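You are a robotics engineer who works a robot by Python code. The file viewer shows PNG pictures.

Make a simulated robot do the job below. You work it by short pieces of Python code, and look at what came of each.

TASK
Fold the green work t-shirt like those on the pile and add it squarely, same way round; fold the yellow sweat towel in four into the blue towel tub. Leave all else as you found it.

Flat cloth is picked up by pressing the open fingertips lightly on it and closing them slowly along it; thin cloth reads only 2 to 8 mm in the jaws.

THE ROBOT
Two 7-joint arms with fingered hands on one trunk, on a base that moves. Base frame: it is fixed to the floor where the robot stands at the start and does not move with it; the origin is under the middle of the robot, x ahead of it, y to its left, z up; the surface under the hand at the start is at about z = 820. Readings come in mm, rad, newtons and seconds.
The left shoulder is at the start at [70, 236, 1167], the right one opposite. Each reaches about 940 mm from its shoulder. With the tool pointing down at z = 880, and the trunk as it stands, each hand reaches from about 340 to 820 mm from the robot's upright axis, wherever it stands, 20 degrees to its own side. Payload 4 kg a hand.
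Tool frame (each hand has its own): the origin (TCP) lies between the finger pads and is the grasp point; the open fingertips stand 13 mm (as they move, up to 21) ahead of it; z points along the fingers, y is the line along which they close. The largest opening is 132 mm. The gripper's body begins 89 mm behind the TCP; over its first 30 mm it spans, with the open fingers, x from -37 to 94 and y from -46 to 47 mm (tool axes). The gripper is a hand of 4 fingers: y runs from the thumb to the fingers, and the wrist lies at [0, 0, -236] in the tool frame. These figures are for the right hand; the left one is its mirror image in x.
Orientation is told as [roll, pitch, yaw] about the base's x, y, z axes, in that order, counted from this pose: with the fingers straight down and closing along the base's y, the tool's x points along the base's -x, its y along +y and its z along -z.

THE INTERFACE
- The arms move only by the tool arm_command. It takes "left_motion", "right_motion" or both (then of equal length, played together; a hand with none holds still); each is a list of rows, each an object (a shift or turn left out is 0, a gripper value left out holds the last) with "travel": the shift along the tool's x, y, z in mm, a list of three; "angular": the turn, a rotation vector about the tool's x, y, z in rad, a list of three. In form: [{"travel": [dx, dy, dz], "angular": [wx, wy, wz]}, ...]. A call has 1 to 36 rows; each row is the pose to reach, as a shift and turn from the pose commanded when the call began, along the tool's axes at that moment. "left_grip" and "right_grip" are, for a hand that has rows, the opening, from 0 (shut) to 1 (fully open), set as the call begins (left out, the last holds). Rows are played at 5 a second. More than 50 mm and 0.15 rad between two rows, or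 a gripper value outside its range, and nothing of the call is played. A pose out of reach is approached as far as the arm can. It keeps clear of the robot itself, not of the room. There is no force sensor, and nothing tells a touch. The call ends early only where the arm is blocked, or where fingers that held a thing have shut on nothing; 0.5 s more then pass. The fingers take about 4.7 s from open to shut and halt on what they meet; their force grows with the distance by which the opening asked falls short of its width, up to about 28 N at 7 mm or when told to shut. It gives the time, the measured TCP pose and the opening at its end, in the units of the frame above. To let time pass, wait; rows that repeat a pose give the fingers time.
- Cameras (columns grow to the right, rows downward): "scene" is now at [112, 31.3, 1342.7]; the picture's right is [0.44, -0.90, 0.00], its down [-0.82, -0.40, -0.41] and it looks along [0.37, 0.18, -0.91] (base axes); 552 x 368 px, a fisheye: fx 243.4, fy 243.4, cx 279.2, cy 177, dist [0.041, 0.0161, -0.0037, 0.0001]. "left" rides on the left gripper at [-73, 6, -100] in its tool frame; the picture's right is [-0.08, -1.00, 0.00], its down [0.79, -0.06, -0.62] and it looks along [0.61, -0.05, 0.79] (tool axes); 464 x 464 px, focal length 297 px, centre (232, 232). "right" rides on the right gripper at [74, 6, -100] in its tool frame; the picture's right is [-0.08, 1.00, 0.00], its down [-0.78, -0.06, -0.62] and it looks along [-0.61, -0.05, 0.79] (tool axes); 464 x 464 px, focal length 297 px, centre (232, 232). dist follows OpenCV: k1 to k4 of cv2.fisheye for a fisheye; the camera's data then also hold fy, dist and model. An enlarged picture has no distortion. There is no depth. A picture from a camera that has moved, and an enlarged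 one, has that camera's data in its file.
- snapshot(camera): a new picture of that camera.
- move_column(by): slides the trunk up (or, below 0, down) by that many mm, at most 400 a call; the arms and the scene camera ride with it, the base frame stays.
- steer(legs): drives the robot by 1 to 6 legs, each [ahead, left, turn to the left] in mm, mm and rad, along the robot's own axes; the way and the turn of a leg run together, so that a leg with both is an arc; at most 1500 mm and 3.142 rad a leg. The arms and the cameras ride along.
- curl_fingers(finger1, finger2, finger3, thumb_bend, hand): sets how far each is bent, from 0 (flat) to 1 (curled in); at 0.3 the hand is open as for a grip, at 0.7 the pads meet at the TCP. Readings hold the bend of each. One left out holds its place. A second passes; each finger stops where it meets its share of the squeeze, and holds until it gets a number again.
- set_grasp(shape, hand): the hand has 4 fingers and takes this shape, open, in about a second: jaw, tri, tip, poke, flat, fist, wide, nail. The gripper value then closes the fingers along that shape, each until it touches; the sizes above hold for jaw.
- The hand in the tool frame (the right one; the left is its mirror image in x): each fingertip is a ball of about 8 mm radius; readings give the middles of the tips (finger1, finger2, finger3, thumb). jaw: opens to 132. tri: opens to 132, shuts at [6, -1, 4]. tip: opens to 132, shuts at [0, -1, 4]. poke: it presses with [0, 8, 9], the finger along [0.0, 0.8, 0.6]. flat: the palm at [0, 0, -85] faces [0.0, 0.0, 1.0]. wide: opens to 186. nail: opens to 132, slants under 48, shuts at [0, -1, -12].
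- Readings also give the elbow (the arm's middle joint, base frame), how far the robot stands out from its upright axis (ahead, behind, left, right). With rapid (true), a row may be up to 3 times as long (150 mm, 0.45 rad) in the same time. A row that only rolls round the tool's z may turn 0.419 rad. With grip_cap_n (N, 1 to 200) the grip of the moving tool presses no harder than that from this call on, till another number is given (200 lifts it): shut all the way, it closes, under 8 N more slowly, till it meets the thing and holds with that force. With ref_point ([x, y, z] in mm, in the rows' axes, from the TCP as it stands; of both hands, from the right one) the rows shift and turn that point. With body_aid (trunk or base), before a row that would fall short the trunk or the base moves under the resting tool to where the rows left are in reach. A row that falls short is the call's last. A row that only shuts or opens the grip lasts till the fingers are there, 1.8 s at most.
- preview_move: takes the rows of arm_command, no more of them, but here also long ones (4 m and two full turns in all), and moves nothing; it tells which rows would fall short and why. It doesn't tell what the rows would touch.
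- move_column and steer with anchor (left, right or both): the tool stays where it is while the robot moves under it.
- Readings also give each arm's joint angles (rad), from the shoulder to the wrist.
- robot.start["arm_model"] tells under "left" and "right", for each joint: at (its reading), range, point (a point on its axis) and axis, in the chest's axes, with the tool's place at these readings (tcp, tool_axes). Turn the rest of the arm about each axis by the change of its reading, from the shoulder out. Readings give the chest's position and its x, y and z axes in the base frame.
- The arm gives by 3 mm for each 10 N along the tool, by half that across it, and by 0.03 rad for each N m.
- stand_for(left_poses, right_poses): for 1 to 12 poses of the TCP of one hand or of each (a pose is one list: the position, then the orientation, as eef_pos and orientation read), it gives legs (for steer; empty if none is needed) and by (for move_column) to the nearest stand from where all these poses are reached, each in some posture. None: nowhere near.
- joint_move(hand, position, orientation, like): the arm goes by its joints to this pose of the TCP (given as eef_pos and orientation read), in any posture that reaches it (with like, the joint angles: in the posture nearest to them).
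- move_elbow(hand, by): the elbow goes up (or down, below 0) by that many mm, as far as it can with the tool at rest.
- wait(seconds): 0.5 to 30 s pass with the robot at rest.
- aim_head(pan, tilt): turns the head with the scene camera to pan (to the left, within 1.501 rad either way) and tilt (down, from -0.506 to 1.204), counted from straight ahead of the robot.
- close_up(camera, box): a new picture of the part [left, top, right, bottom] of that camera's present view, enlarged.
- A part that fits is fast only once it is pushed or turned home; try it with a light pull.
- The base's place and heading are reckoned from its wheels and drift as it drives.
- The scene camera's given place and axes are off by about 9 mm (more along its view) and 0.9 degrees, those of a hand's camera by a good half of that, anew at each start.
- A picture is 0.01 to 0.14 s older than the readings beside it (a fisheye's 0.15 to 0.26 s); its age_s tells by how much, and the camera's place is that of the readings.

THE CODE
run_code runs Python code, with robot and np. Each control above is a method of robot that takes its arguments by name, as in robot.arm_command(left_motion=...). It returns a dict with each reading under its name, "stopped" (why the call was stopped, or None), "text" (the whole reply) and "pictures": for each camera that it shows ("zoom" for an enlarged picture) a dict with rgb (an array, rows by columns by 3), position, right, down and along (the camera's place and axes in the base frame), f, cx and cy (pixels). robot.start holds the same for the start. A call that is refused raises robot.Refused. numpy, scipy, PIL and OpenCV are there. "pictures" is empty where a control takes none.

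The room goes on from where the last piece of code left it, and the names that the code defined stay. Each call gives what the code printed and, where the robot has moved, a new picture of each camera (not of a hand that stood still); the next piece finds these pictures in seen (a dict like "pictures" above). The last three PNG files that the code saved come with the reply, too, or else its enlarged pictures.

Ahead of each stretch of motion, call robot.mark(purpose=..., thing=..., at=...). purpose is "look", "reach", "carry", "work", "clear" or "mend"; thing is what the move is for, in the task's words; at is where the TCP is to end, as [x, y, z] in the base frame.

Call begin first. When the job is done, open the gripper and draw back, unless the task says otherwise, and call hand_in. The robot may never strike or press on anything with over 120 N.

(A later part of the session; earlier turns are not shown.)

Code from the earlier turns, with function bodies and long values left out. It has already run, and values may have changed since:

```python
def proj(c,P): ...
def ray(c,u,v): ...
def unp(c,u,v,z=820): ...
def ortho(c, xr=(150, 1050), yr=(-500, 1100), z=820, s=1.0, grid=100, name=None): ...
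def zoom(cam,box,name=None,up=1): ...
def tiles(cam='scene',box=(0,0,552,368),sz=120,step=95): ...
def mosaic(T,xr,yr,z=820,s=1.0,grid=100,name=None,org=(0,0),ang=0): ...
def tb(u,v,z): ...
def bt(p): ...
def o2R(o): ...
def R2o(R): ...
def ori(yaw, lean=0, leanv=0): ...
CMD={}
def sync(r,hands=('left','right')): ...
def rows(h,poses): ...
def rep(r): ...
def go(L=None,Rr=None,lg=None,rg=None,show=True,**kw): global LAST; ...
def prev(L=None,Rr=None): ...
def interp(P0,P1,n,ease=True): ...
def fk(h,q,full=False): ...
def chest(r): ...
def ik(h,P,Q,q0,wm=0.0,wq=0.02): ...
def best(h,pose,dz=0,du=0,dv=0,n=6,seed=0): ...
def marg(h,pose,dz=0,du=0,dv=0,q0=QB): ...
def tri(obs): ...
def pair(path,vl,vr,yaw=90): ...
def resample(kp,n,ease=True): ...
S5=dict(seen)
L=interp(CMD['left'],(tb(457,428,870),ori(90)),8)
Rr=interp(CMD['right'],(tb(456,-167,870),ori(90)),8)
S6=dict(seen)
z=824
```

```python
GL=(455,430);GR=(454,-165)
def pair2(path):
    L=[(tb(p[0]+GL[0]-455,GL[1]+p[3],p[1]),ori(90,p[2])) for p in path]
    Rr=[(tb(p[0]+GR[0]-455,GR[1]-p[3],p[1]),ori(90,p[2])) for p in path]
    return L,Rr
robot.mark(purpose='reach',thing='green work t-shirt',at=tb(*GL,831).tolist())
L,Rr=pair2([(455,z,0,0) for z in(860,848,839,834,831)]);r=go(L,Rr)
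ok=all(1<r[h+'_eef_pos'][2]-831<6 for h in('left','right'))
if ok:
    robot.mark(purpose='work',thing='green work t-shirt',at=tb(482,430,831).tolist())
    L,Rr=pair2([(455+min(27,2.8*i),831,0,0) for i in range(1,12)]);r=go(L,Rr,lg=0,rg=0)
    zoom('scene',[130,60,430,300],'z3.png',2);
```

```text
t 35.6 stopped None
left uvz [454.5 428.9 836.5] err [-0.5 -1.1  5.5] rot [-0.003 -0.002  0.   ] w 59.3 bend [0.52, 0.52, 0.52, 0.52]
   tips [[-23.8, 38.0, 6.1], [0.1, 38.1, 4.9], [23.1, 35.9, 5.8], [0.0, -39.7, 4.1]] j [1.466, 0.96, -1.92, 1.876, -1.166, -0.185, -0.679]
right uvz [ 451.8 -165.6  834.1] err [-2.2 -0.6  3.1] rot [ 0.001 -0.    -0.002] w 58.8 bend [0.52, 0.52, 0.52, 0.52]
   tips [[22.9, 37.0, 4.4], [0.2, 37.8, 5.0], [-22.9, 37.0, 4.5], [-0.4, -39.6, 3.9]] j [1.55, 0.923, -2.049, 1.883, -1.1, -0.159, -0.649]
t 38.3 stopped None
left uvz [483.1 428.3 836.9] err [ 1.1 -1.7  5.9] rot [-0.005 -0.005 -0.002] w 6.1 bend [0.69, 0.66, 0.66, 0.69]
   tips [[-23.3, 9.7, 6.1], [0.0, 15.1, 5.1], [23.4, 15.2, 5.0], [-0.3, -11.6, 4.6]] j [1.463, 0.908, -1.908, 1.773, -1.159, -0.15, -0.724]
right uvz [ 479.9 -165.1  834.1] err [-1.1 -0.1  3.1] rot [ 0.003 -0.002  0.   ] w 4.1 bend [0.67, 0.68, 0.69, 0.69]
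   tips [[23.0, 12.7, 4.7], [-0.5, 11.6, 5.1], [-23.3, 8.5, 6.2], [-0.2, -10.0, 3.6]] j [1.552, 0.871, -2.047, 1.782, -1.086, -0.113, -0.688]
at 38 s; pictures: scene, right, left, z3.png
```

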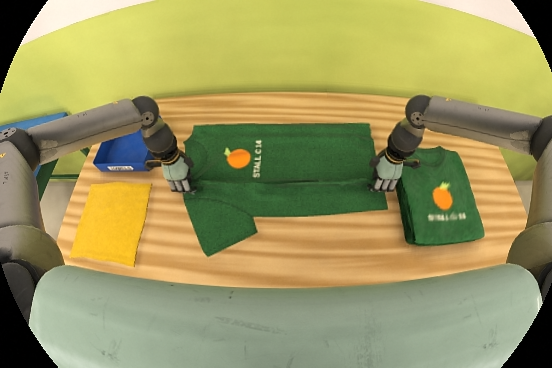

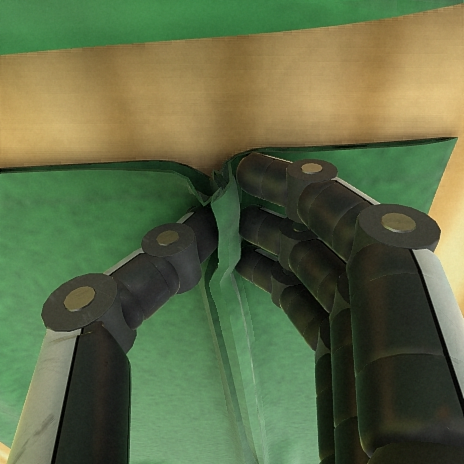

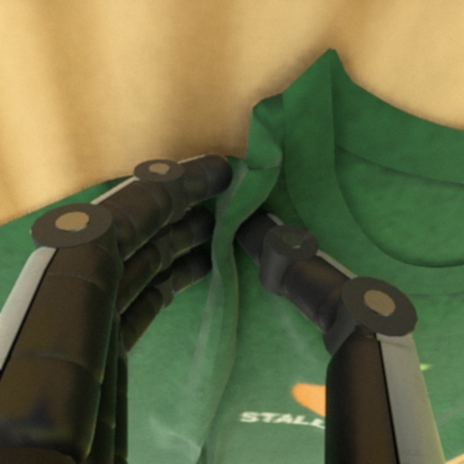

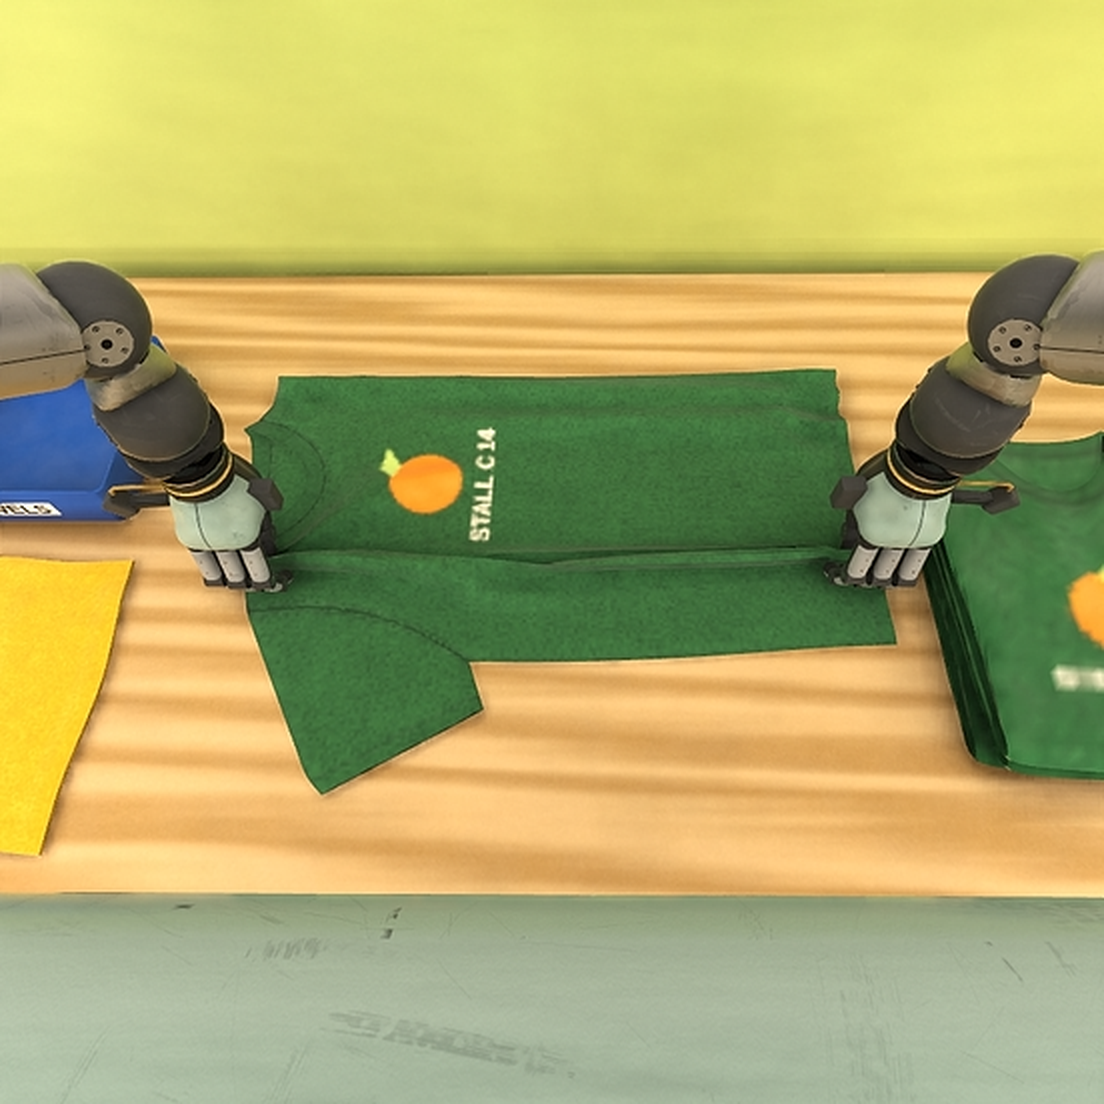

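```python
robot.mark(purpose='work',thing='green work t-shirt',at=tb(660,430,1035).tolist())
kp=np.array([(482,833,0,0),(484,843,0,0.5),(494,857,-1,2),(520,882,-3,3),(590,958,-8,3),(660,1035,-12,3)])
pp=resample(kp,16)
L,Rr=pair2(pp);pv=prev(L,Rr)
if 'every row' in pv['text']:
    r=go(L,Rr)
    zoom('scene',[130,40,430,280],'z3.png',2);
```

```text
every row is in reach
left fingertips at the last pose, as now bent (base frame): [[596.0, 529.0, 1028.0], [594.0, 505.0, 1028.0], [596.0, 483.0, 1028.0], [617.0, 508.0, 1034.0]]
right fingertips at the last pose, as now bent (base frame): [[665.0, -115.0, 1028.0], [665.0, -92.0, 1027.0], [665.0, -69.0, 1028.0], [685.0, -90.0, 1034.0]]
t 42.1 stopped None
left uvz [ 659.8  432.7 1035.2] err [-0.2 -0.3  0.2] rot [-0.     0.001  0.001] w 0.0 bend [0.79, 0.68, 0.74, 0.69]
   tips [[-23.2, -12.9, -2.8], [-0.4, 8.9, 8.1], [22.9, -1.6, 2.8], [0.1, -9.4, 2.2]] j [1.89, 0.712, -1.96, 1.429, -1.265, 0.124, -0.845]
right uvz [ 657.3 -168.7 1035.4] err [-1.7 -0.7  0.4] rot [ 0.004 -0.001  0.005] w 0.0 bend [0.78, 0.67, 0.75, 0.72]
   tips [[23.4, -9.7, -2.6], [0.1, 12.4, 7.1], [-23.3, -6.7, 1.7], [-0.6, -5.6, 1.5]] j [1.873, 0.714, -1.929, 1.433, -1.279, 0.11, -0.855]
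at 42 s; pictures: scene, right, left, z3.png
```

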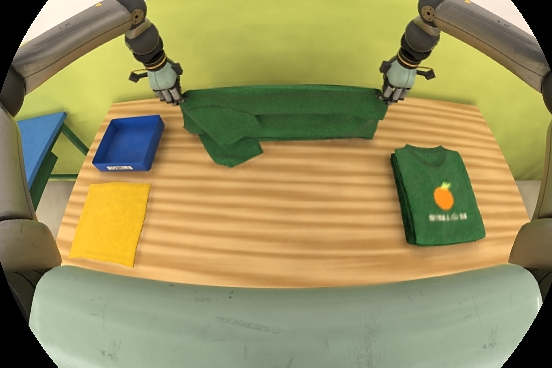

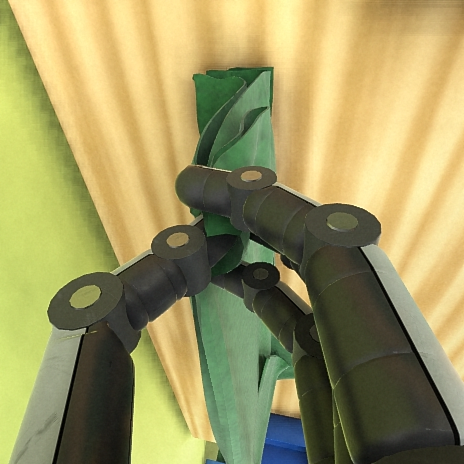

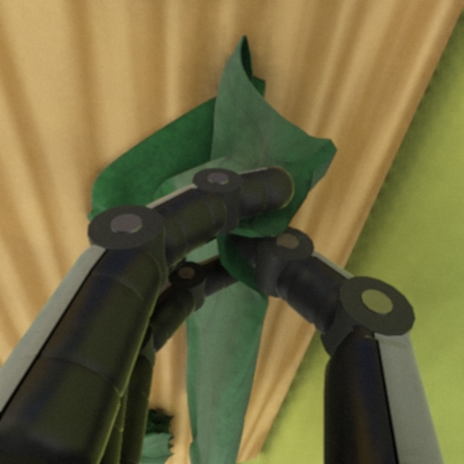

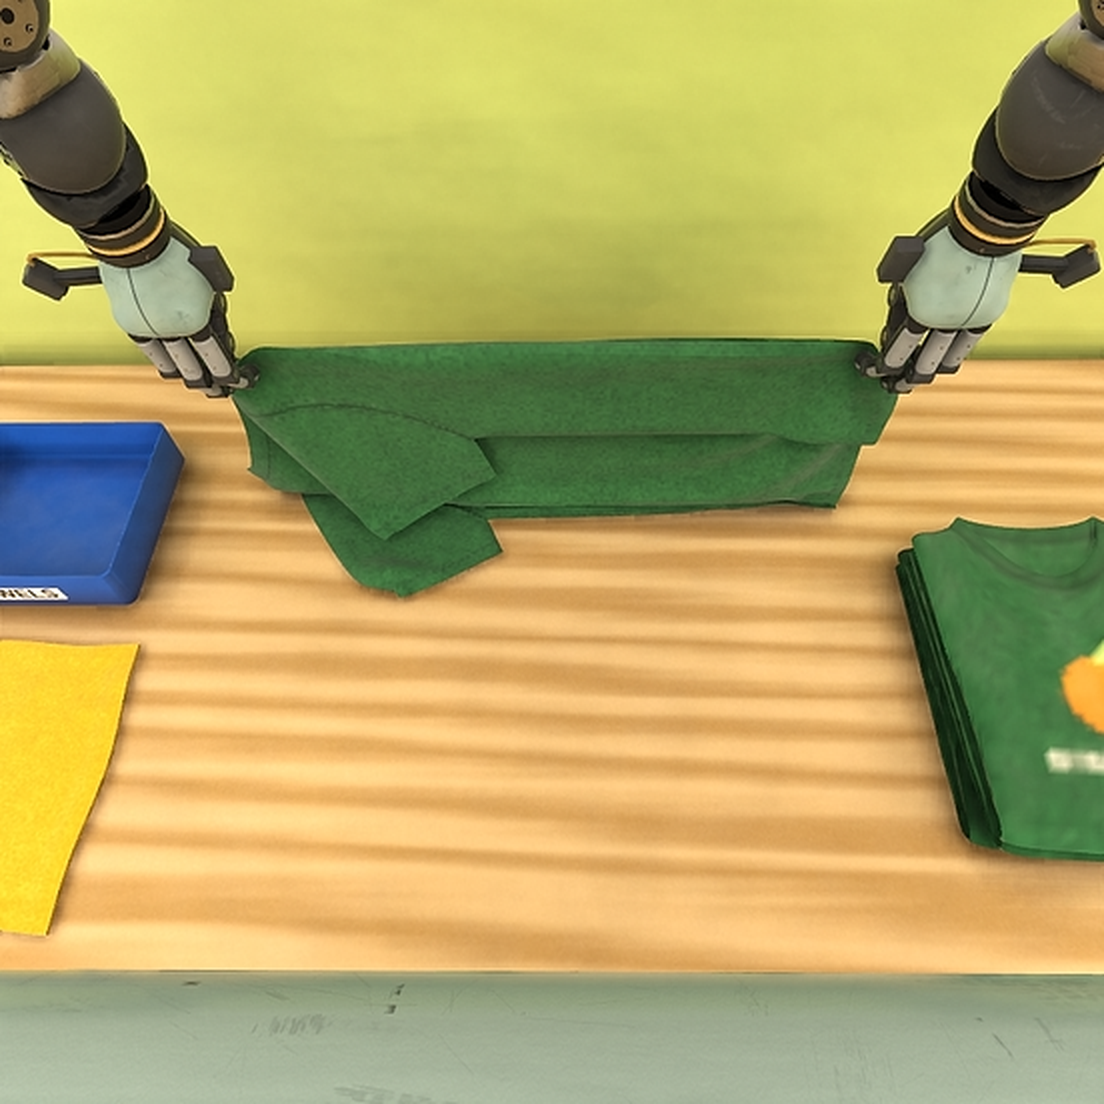

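```python
zz=zoom('scene',[130,40,430,280])
for z in (824,835,850): print(z,bt(unp(zz,385/2,538/2,z)).round(),bt(unp(zz,400/2,597/2,z)).round(),bt(unp(zz,600/2,516/2,z)).round())
zoom('scene',[185,90,275,175],'z1.png',2);zoom('right',[220,310,340,430],'z2.png',2);zoom('left',[70,60,290,280],'z3.png',2);
```

```text
824 [611. 314. 824.] [533. 290. 824.] [642.  70. 824.]
835 [603. 311. 835.] [526. 287. 835.] [633.  71. 835.]
850 [592. 307. 850.] [517. 283. 850.] [621.  73. 850.]
at 43 s; pictures: z1.png, z2.png, z3.png
```

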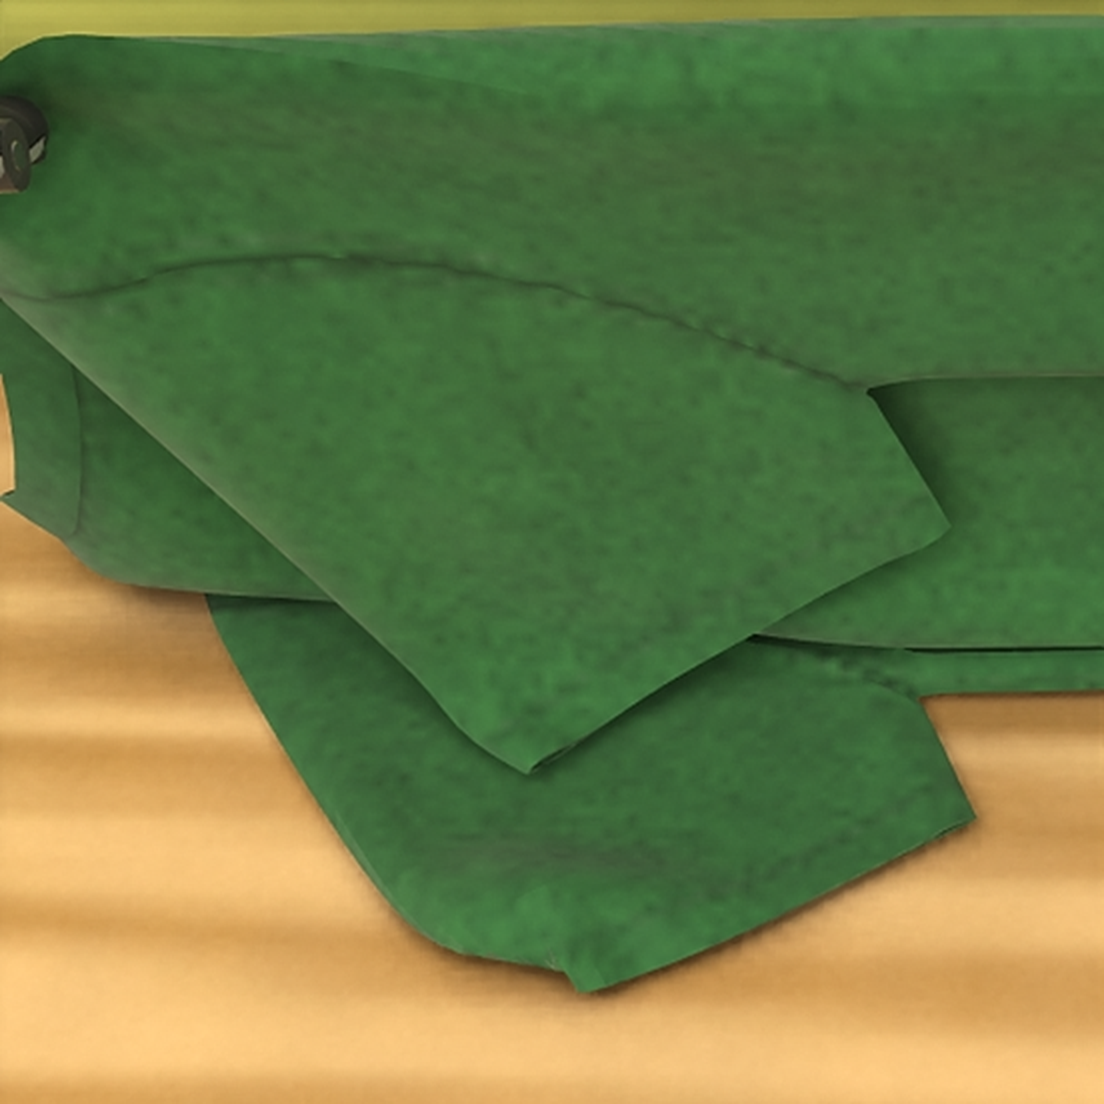

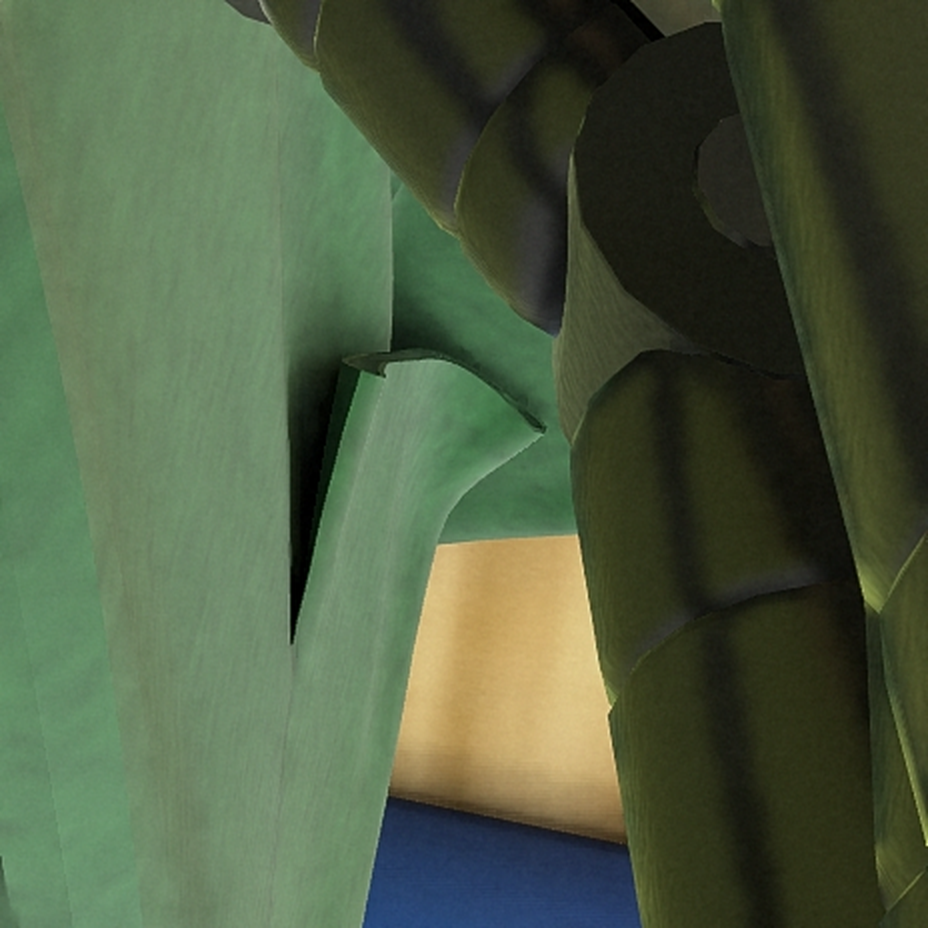

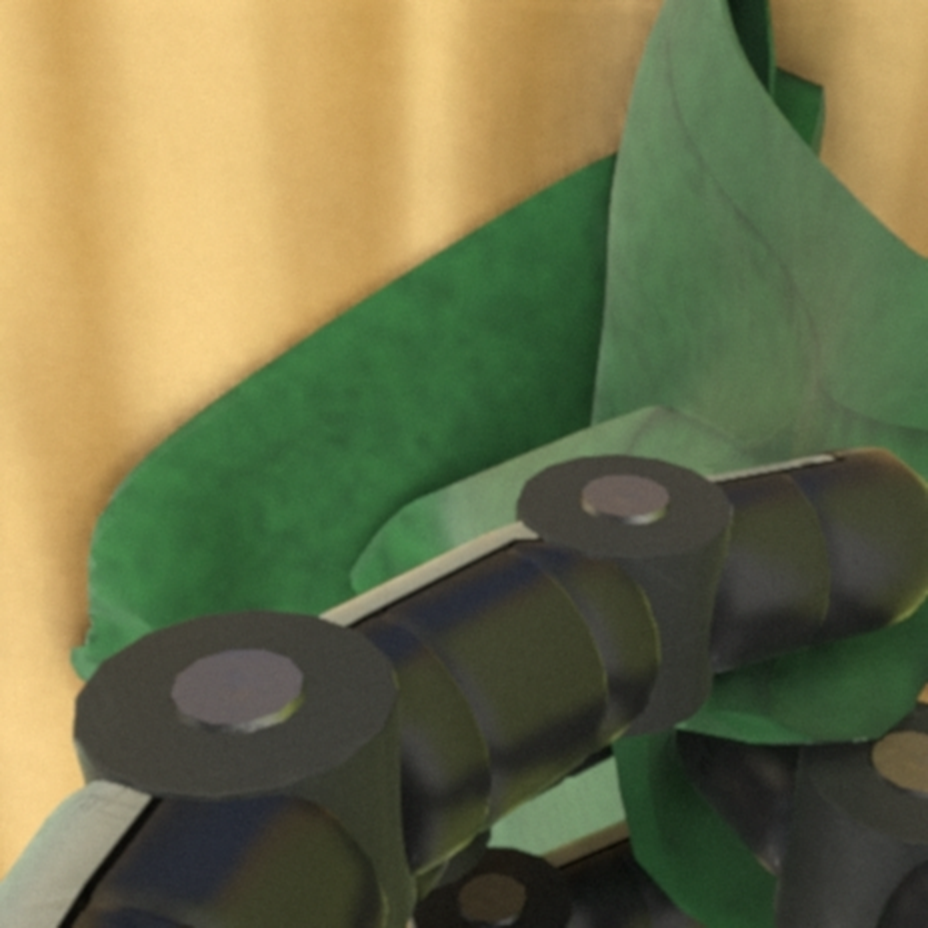

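```python
print([bt(unp(seen['right'],*p,824)).round() for p in[(193,75),(272,67)]])
robot.mark(purpose='work',thing='green work t-shirt',at=tb(680,430,1062).tolist())
L,Rr=pair2([(666,1043,-13,3),(674,1054,-14,3),(680,1062,-14,3)]);r=go(L,Rr)
print([bt(unp(r['pictures']['right'],*p,824)).round() for p in[(193,75),(272,67)]])
zoom('scene',[185,85,275,175],'z1.png',2);zoom('right',[220,290,340,410],'z2.png',2);
```

```text
[array([ 740., -186.,  824.]), array([ 663., -190.,  824.])]
t 44.3 stopped None
left uvz [ 680.4  432.  1061.9] err [ 0.4 -1.  -0.1] rot [-0.002  0.     0.   ] w 0.0 bend [0.79, 0.68, 0.74, 0.69]
   tips [[-23.2, -12.9, -2.8], [-0.4, 8.9, 8.1], [22.9, -1.6, 2.8], [0.1, -9.4, 2.2]] j [1.92, 0.682, -1.951, 1.367, -1.276, 0.141, -0.878]
right uvz [ 677.8 -168.5 1061.9] err [-1.2 -0.5 -0.1] rot [0.004 0.    0.003] w 0.0 bend [0.78, 0.67, 0.75, 0.72]
   tips [[23.4, -9.7, -2.6], [0.1, 12.4, 7.1], [-23.3, -6.7, 1.7], [-0.6, -5.6, 1.5]] j [1.951, 0.67, -2.005, 1.384, -1.237, 0.169, -0.857]
Traceback (most recent call last):
  File "code27", line 4, in <module>
    print([bt(unp(r['pictures']['right'],*p,824)).round() for p in[(193,75),(272,67)]])
                  ~~~~~~~~~~~~~^^^^^^^^^
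KeyError: 'right'
at 44 s; pictures: scene, right, left
```

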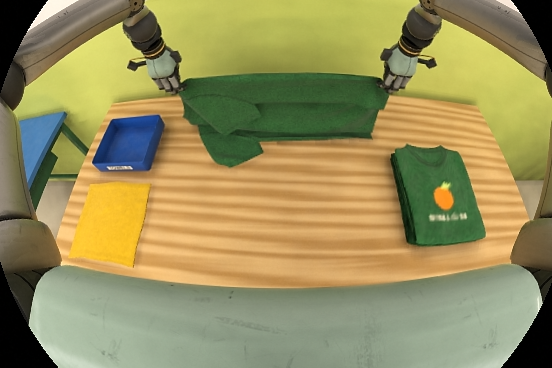

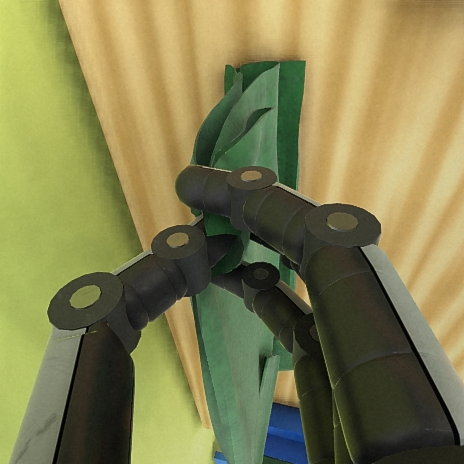

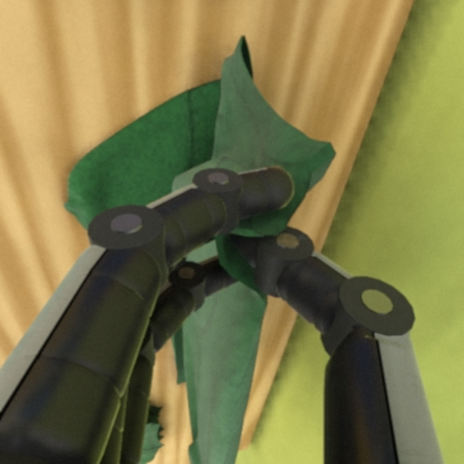

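```python
print([bt(unp(seen['right'],*p,824)).round() for p in[(225,65),(305,61)]])
zoom('scene',[185,85,275,175],'z1.png',2);zoom('right',[220,290,340,410],'z2.png',2);zoom('right',[180,40,320,180],'z3.png',2);
```

```text
[array([ 743., -189.,  824.]), array([ 662., -189.,  824.])]
at 45 s; pictures: z1.png, z2.png, z3.png
```

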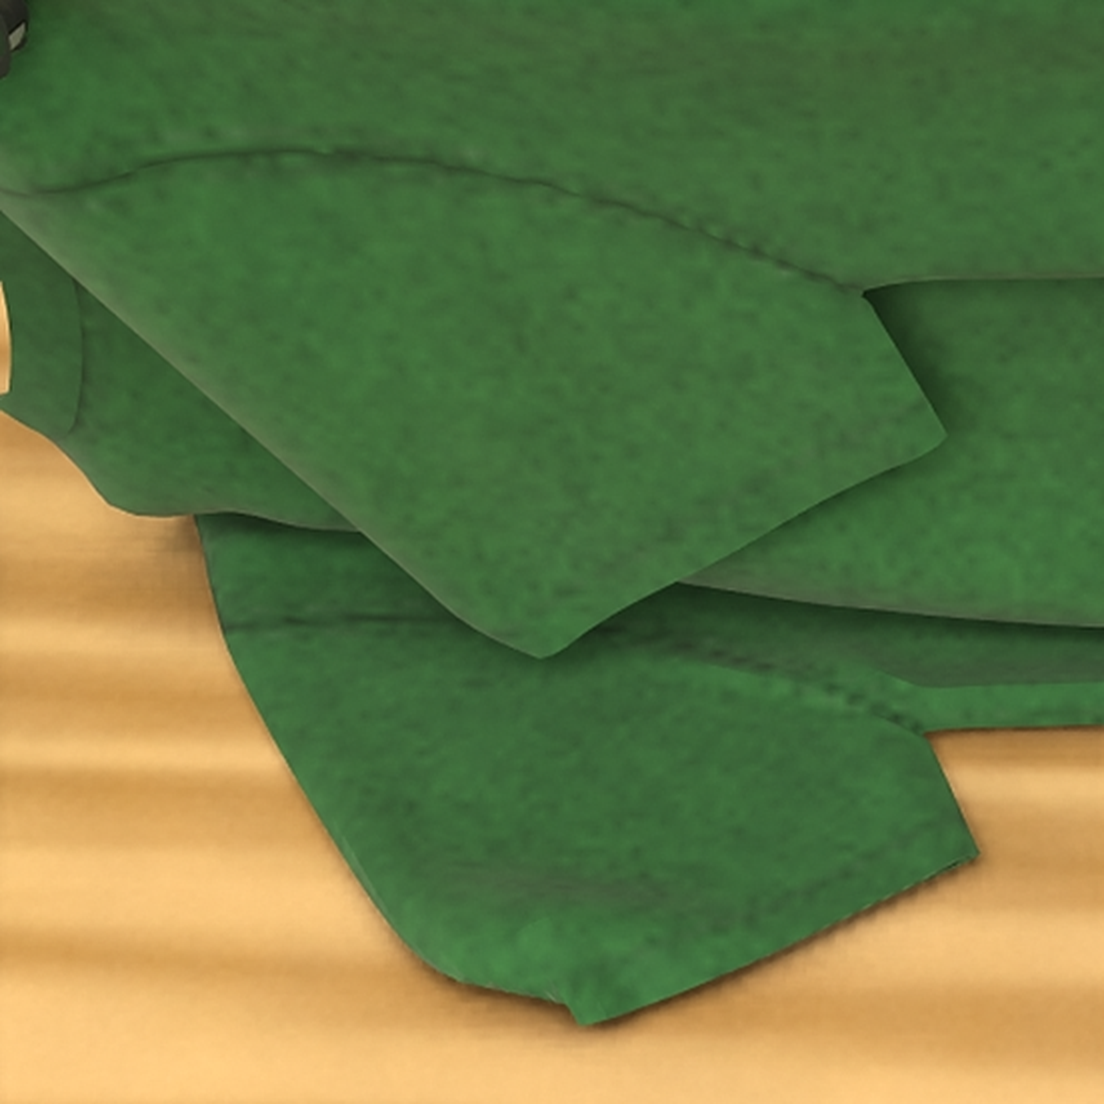

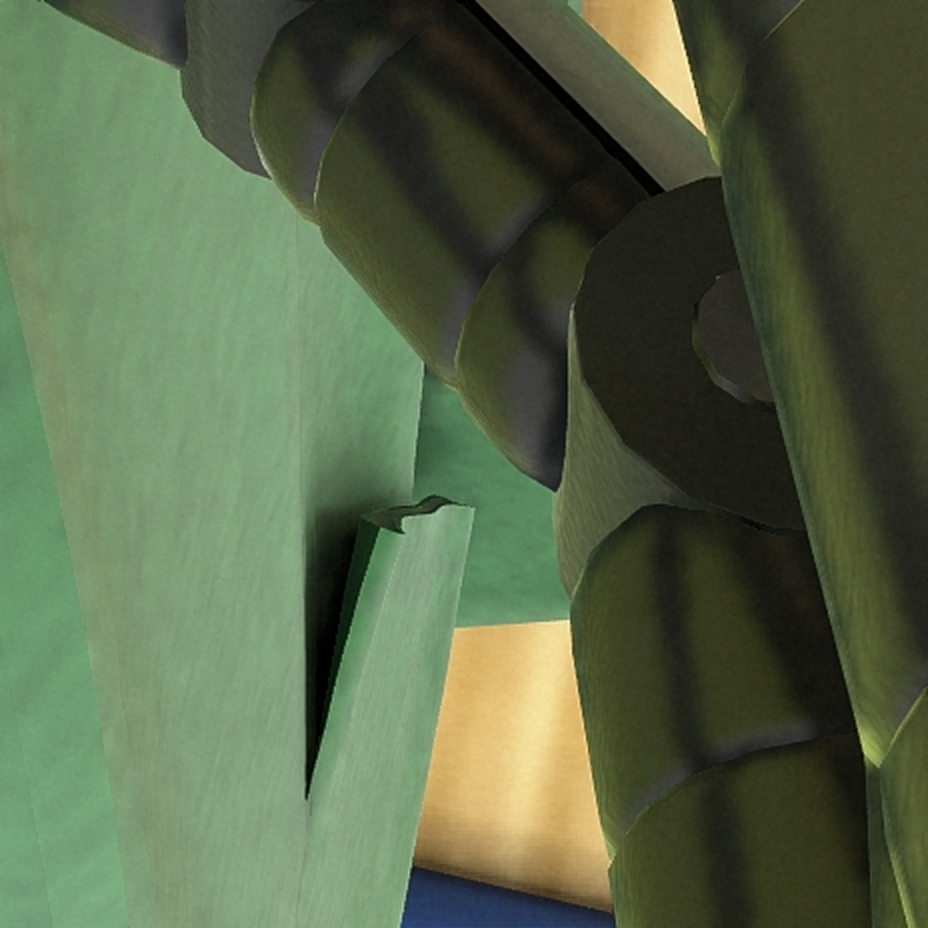

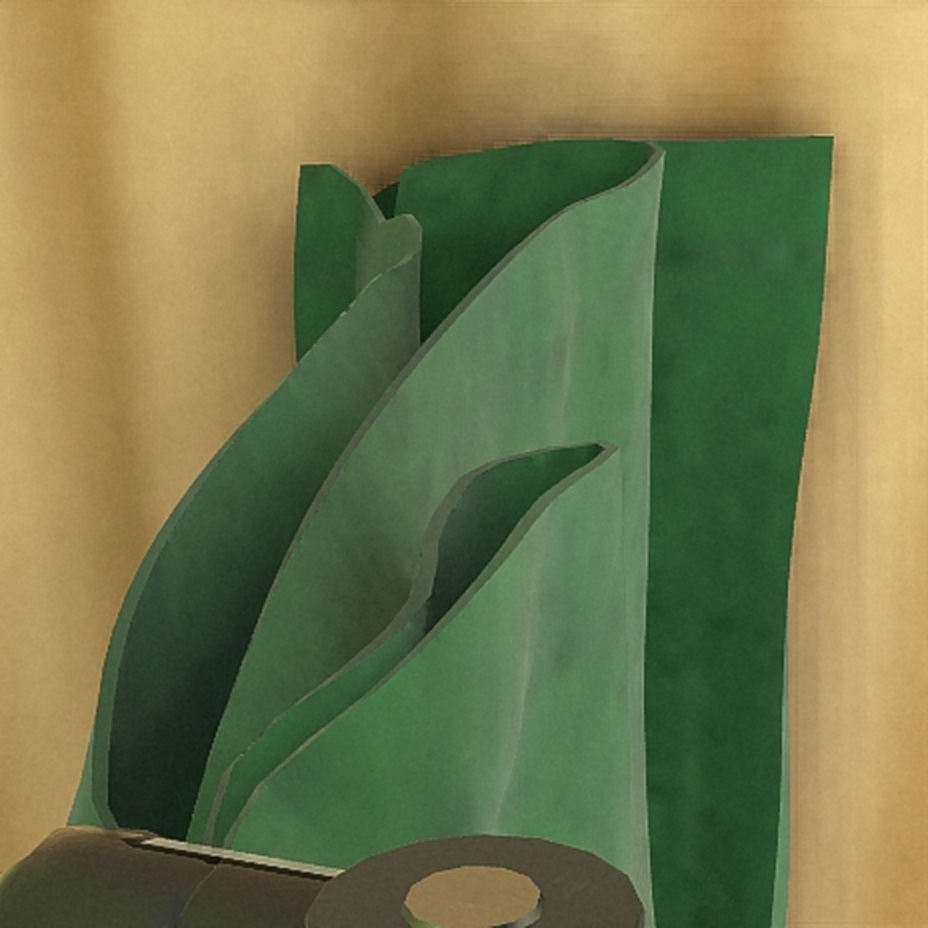

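```python
robot.mark(purpose='work',thing='green work t-shirt',at=tb(476,430,844).tolist())
kp=np.array([(680,1062,-14,3),(657,1047,-14,3),(622,1016,-14,3),(587,981,-14,3),(552,944,-14,3),(520,906,-15,3),(492,869,-15,3),(476,844,-15,3)])
L,Rr=pair2(resample(kp,19));pv=prev(L,Rr)
if 'every row' in pv['text']:
    r=go(L,Rr)
    zoom('scene',[130,60,430,300],'z3.png',2);
```

```text
every row is in reach
left fingertips at the last pose, as now bent (base frame): [[432.0, 509.0, 849.0], [416.0, 484.0, 835.0], [427.0, 462.0, 841.0], [432.0, 486.0, 844.0]]
right fingertips at the last pose, as now bent (base frame): [[502.0, -134.0, 848.0], [481.0, -114.0, 835.0], [494.0, -89.0, 844.0], [496.0, -112.0, 844.0]]
t 49.7 stopped None
left uvz [475.7 431.8 844.3] err [-0.3 -1.2  0.3] rot [-0.005  0.002  0.   ] w 0.0 bend [0.79, 0.68, 0.74, 0.69]
   tips [[-23.2, -12.9, -2.8], [-0.4, 8.9, 8.1], [22.9, -1.6, 2.8], [0.3, -7.5, 1.9]] j [1.592, 1.044, -2.124, 2.039, -0.908, -0.426, -0.686]
right uvz [ 473.2 -168.6  844. ] err [-1.8 -0.6  0. ] rot [ 0.004  0.002 -0.004] w 0.0 bend [0.78, 0.67, 0.76, 0.72]
   tips [[23.4, -9.7, -2.6], [0.1, 12.4, 7.1], [-23.3, -6.7, 1.7], [-0.6, -5.6, 1.5]] j [1.613, 1.025, -2.154, 2.042, -0.895, -0.426, -0.67]
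at 50 s; pictures: scene, right, left, z3.png
```

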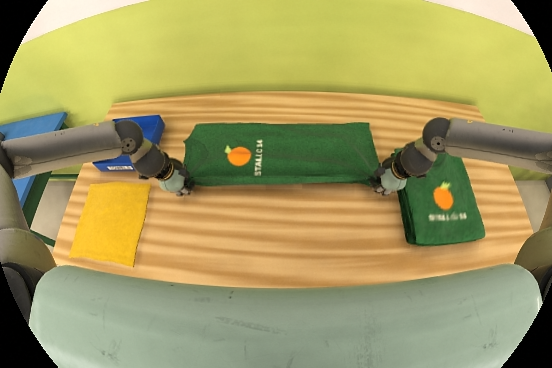

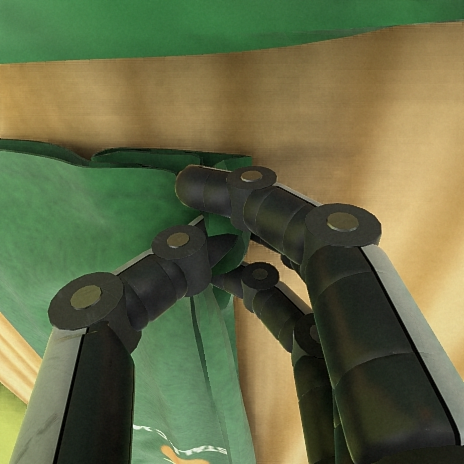

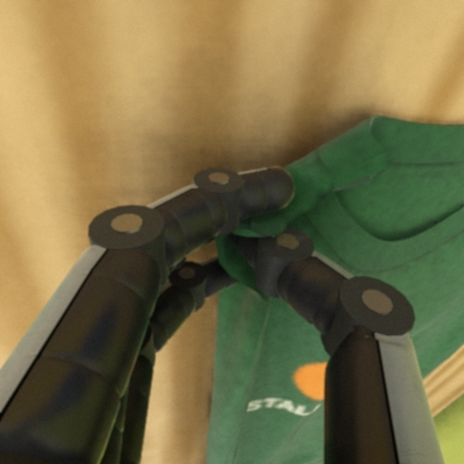

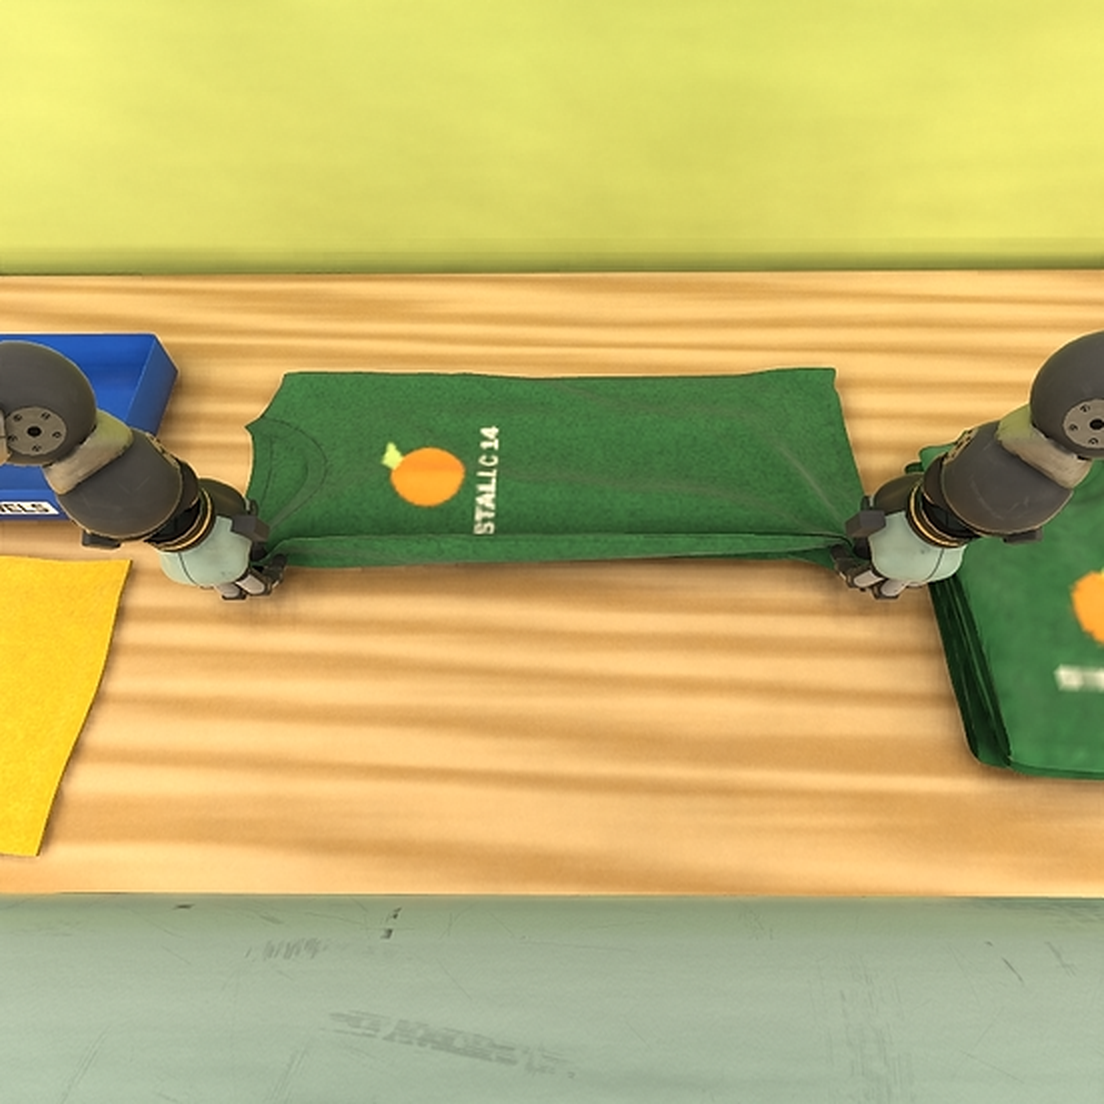

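```python
zoom('right',[110,264,310,464],'z1.png',2);zoom('left',[160,264,360,464],'z2.png',2);zoom('right',[0,80,280,260],'z3.png',2.5)
for lean in(-30,-40,-50):
    L,Rr=pair2([(466,846,lean,3)]);print(lean);prev(L,Rr)
```

```text
-30
every row is in reach
left fingertips at the last pose, as now bent (base frame): [[420.0, 508.0, 854.0], [409.0, 483.0, 835.0], [418.0, 461.0, 844.0], [421.0, 485.0, 848.0]]
right fingertips at the last pose, as now bent (base frame): [[491.0, -136.0, 853.0], [474.0, -114.0, 835.0], [484.0, -90.0, 847.0], [486.0, -113.0, 848.0]]
-40
every row is in reach
left fingertips at the last pose, as now bent (base frame): [[419.0, 508.0, 856.0], [411.0, 484.0, 835.0], [418.0, 461.0, 844.0], [420.0, 485.0, 850.0]]
right fingertips at the last pose, as now bent (base frame): [[490.0, -136.0, 854.0], [476.0, -114.0, 834.0], [484.0, -90.0, 848.0], [485.0, -113.0, 848.0]]
-50
every row is in reach
left fingertips at the last pose, as now bent (base frame): [[417.0, 508.0, 857.0], [413.0, 484.0, 835.0], [419.0, 461.0, 845.0], [420.0, 485.0, 851.0]]
right fingertips at the last pose, as now bent (base frame): [[488.0, -136.0, 855.0], [478.0, -114.0, 833.0], [484.0, -90.0, 849.0], [485.0, -113.0, 849.0]]
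at 50 s; pictures: scene, z1.png, z2.png, z3.png
```

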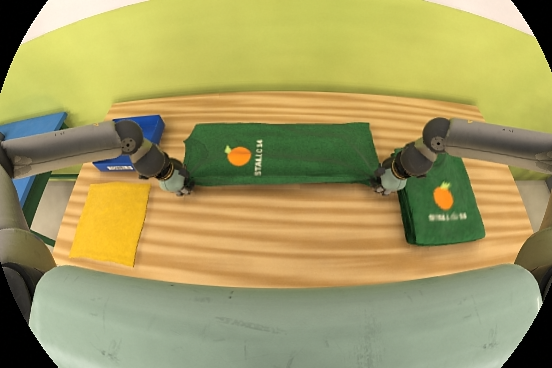

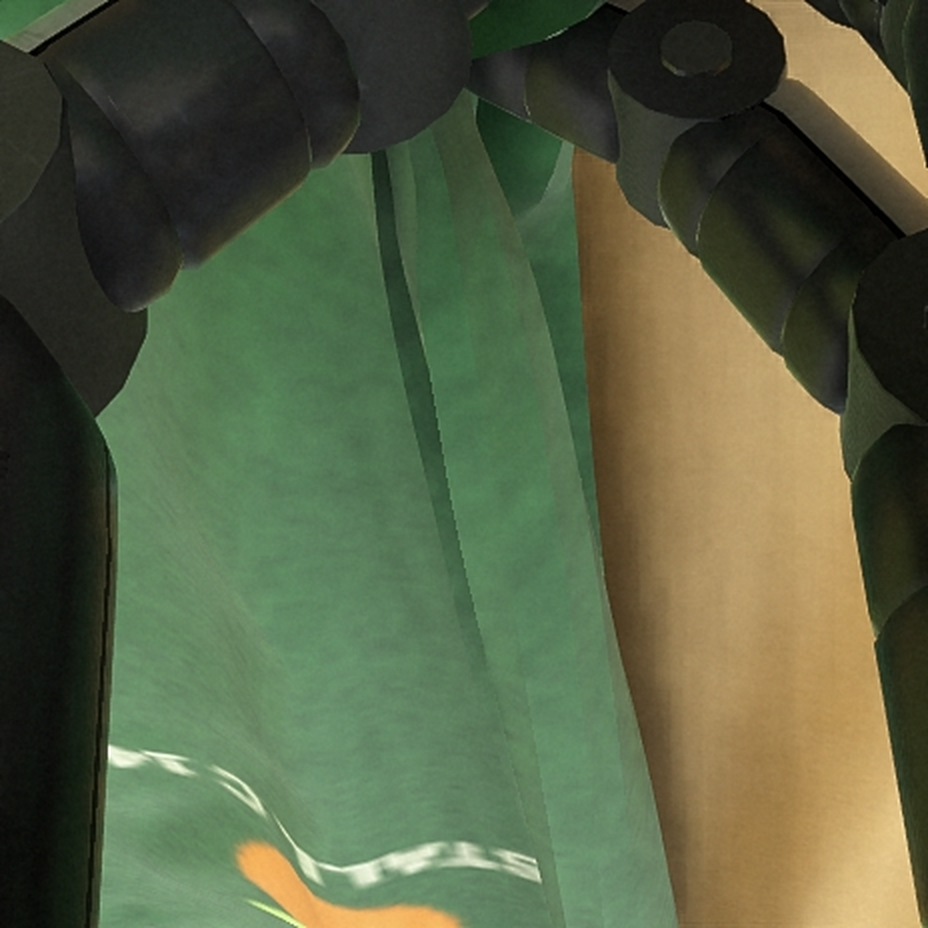

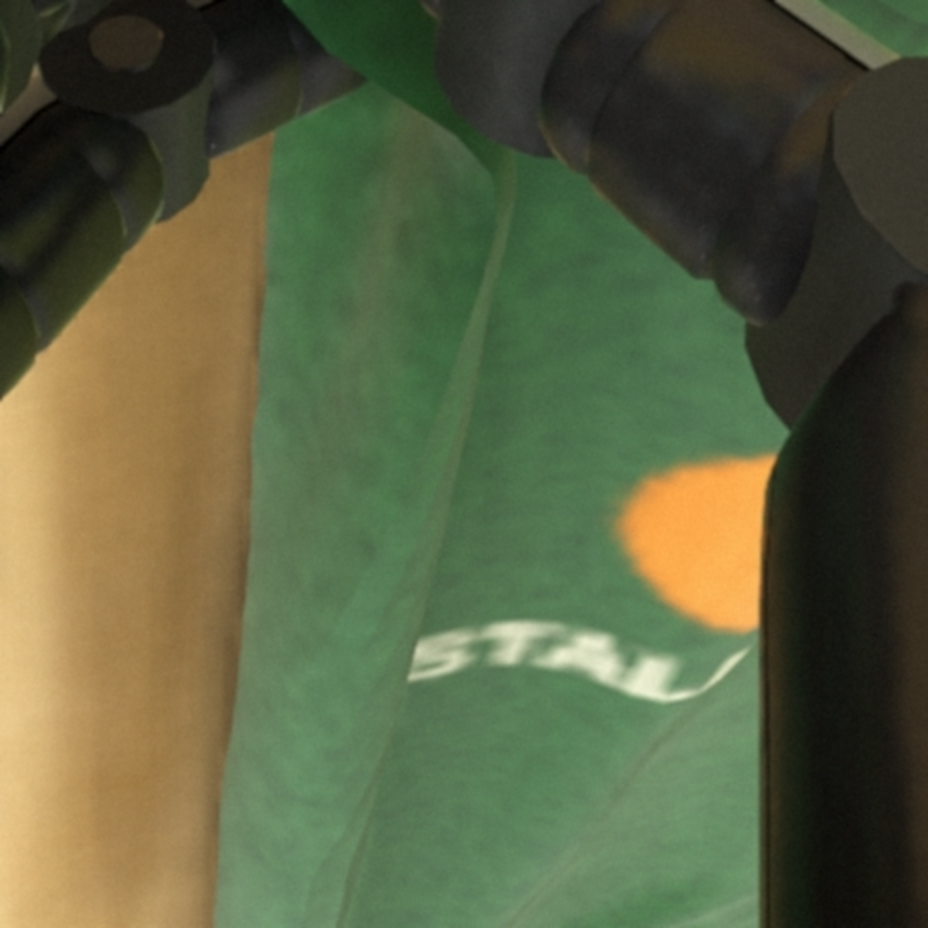

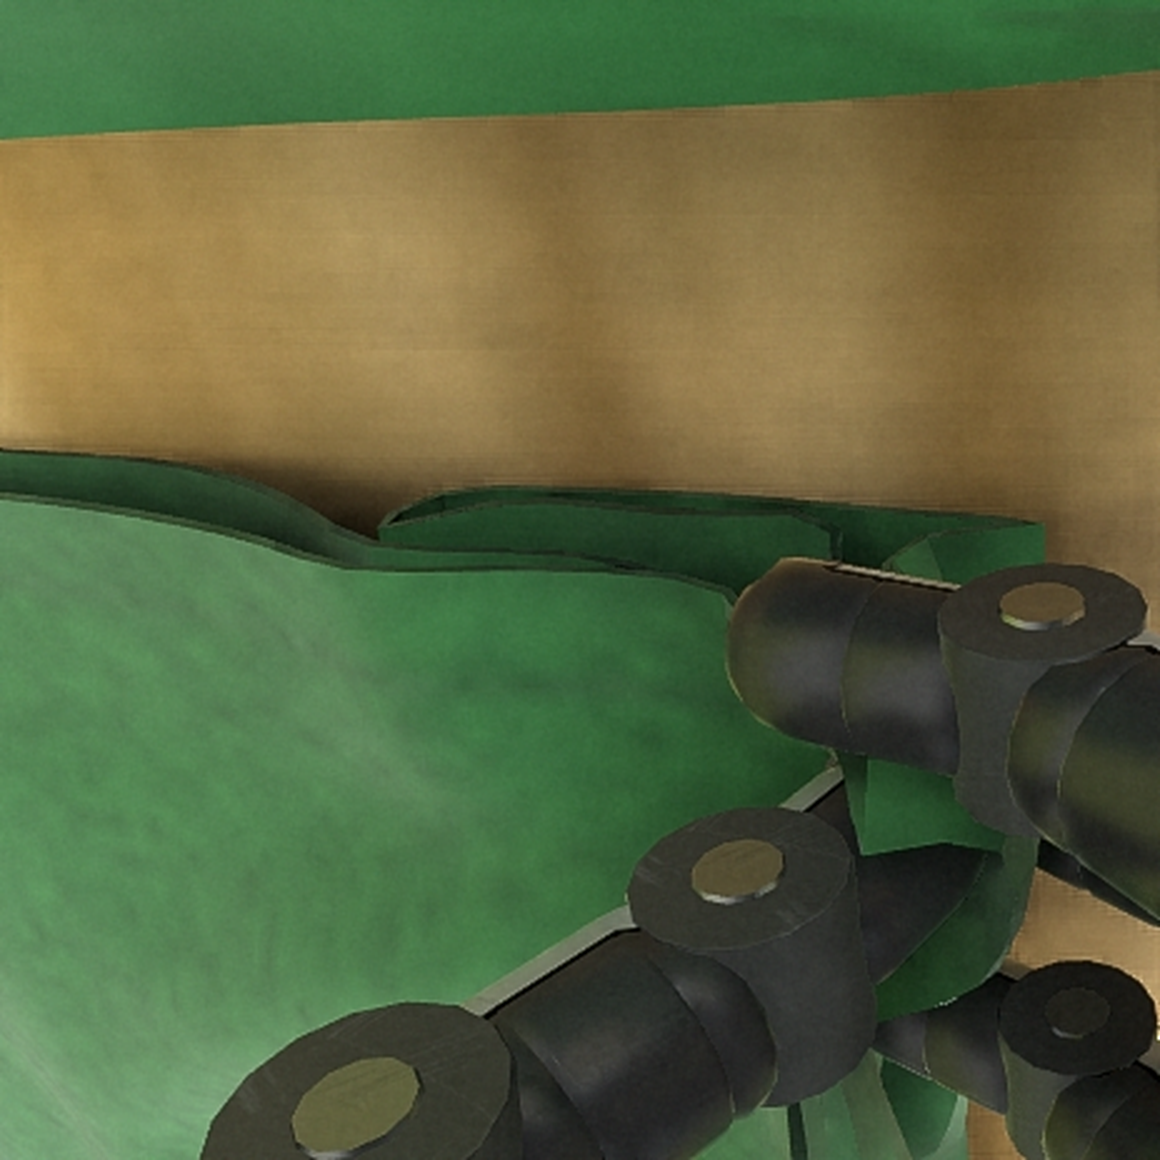

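```python
robot.mark(purpose='work',thing='green work t-shirt',at=tb(455,430,848).tolist())
L,Rr=pair2([(473,846,-19,3),(469,848,-25,3),(465,849,-31,3),(461,849,-37,3),(457,849,-42,3),(455,848,-44,3)]);pv=prev(L,Rr)
if 'every row' in pv['text']:
    r=go(L,Rr)
    zoom('scene',[160,95,410,215],'z3.png',2.5);
```

```text
every row is in reach
left fingertips at the last pose, as now bent (base frame): [[407.0, 506.0, 858.0], [400.0, 482.0, 837.0], [408.0, 460.0, 847.0], [409.0, 483.0, 852.0]]
right fingertips at the last pose, as now bent (base frame): [[478.0, -137.0, 856.0], [466.0, -115.0, 835.0], [473.0, -91.0, 851.0], [474.0, -114.0, 851.0]]
t 51.7 stopped None
left uvz [454.8 431.4 848. ] err [-0.2 -1.6  0. ] rot [-0.     0.003  0.   ] w 0.0 bend [0.79, 0.68, 0.74, 0.69]
   tips [[-23.2, -12.9, -2.8], [-0.4, 8.9, 8.1], [22.9, -1.6, 2.8], [0.3, -7.5, 1.9]] j [1.114, 1.3, -2.138, 2.255, 0.335, -0.918, -1.691]
right uvz [ 452.4 -168.6  847.7] err [-1.6 -0.6 -0.3] rot [-0.002  0.004 -0.002] w 0.0 bend [0.78, 0.67, 0.76, 0.72]
   tips [[23.4, -9.7, -2.6], [0.1, 12.4, 7.1], [-22.9, -6.7, 2.2], [-0.6, -5.6, 1.5]] j [1.117, 1.292, -2.145, 2.255, 0.342, -0.925, -1.698]
at 52 s; pictures: scene, right, left, z3.png
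```

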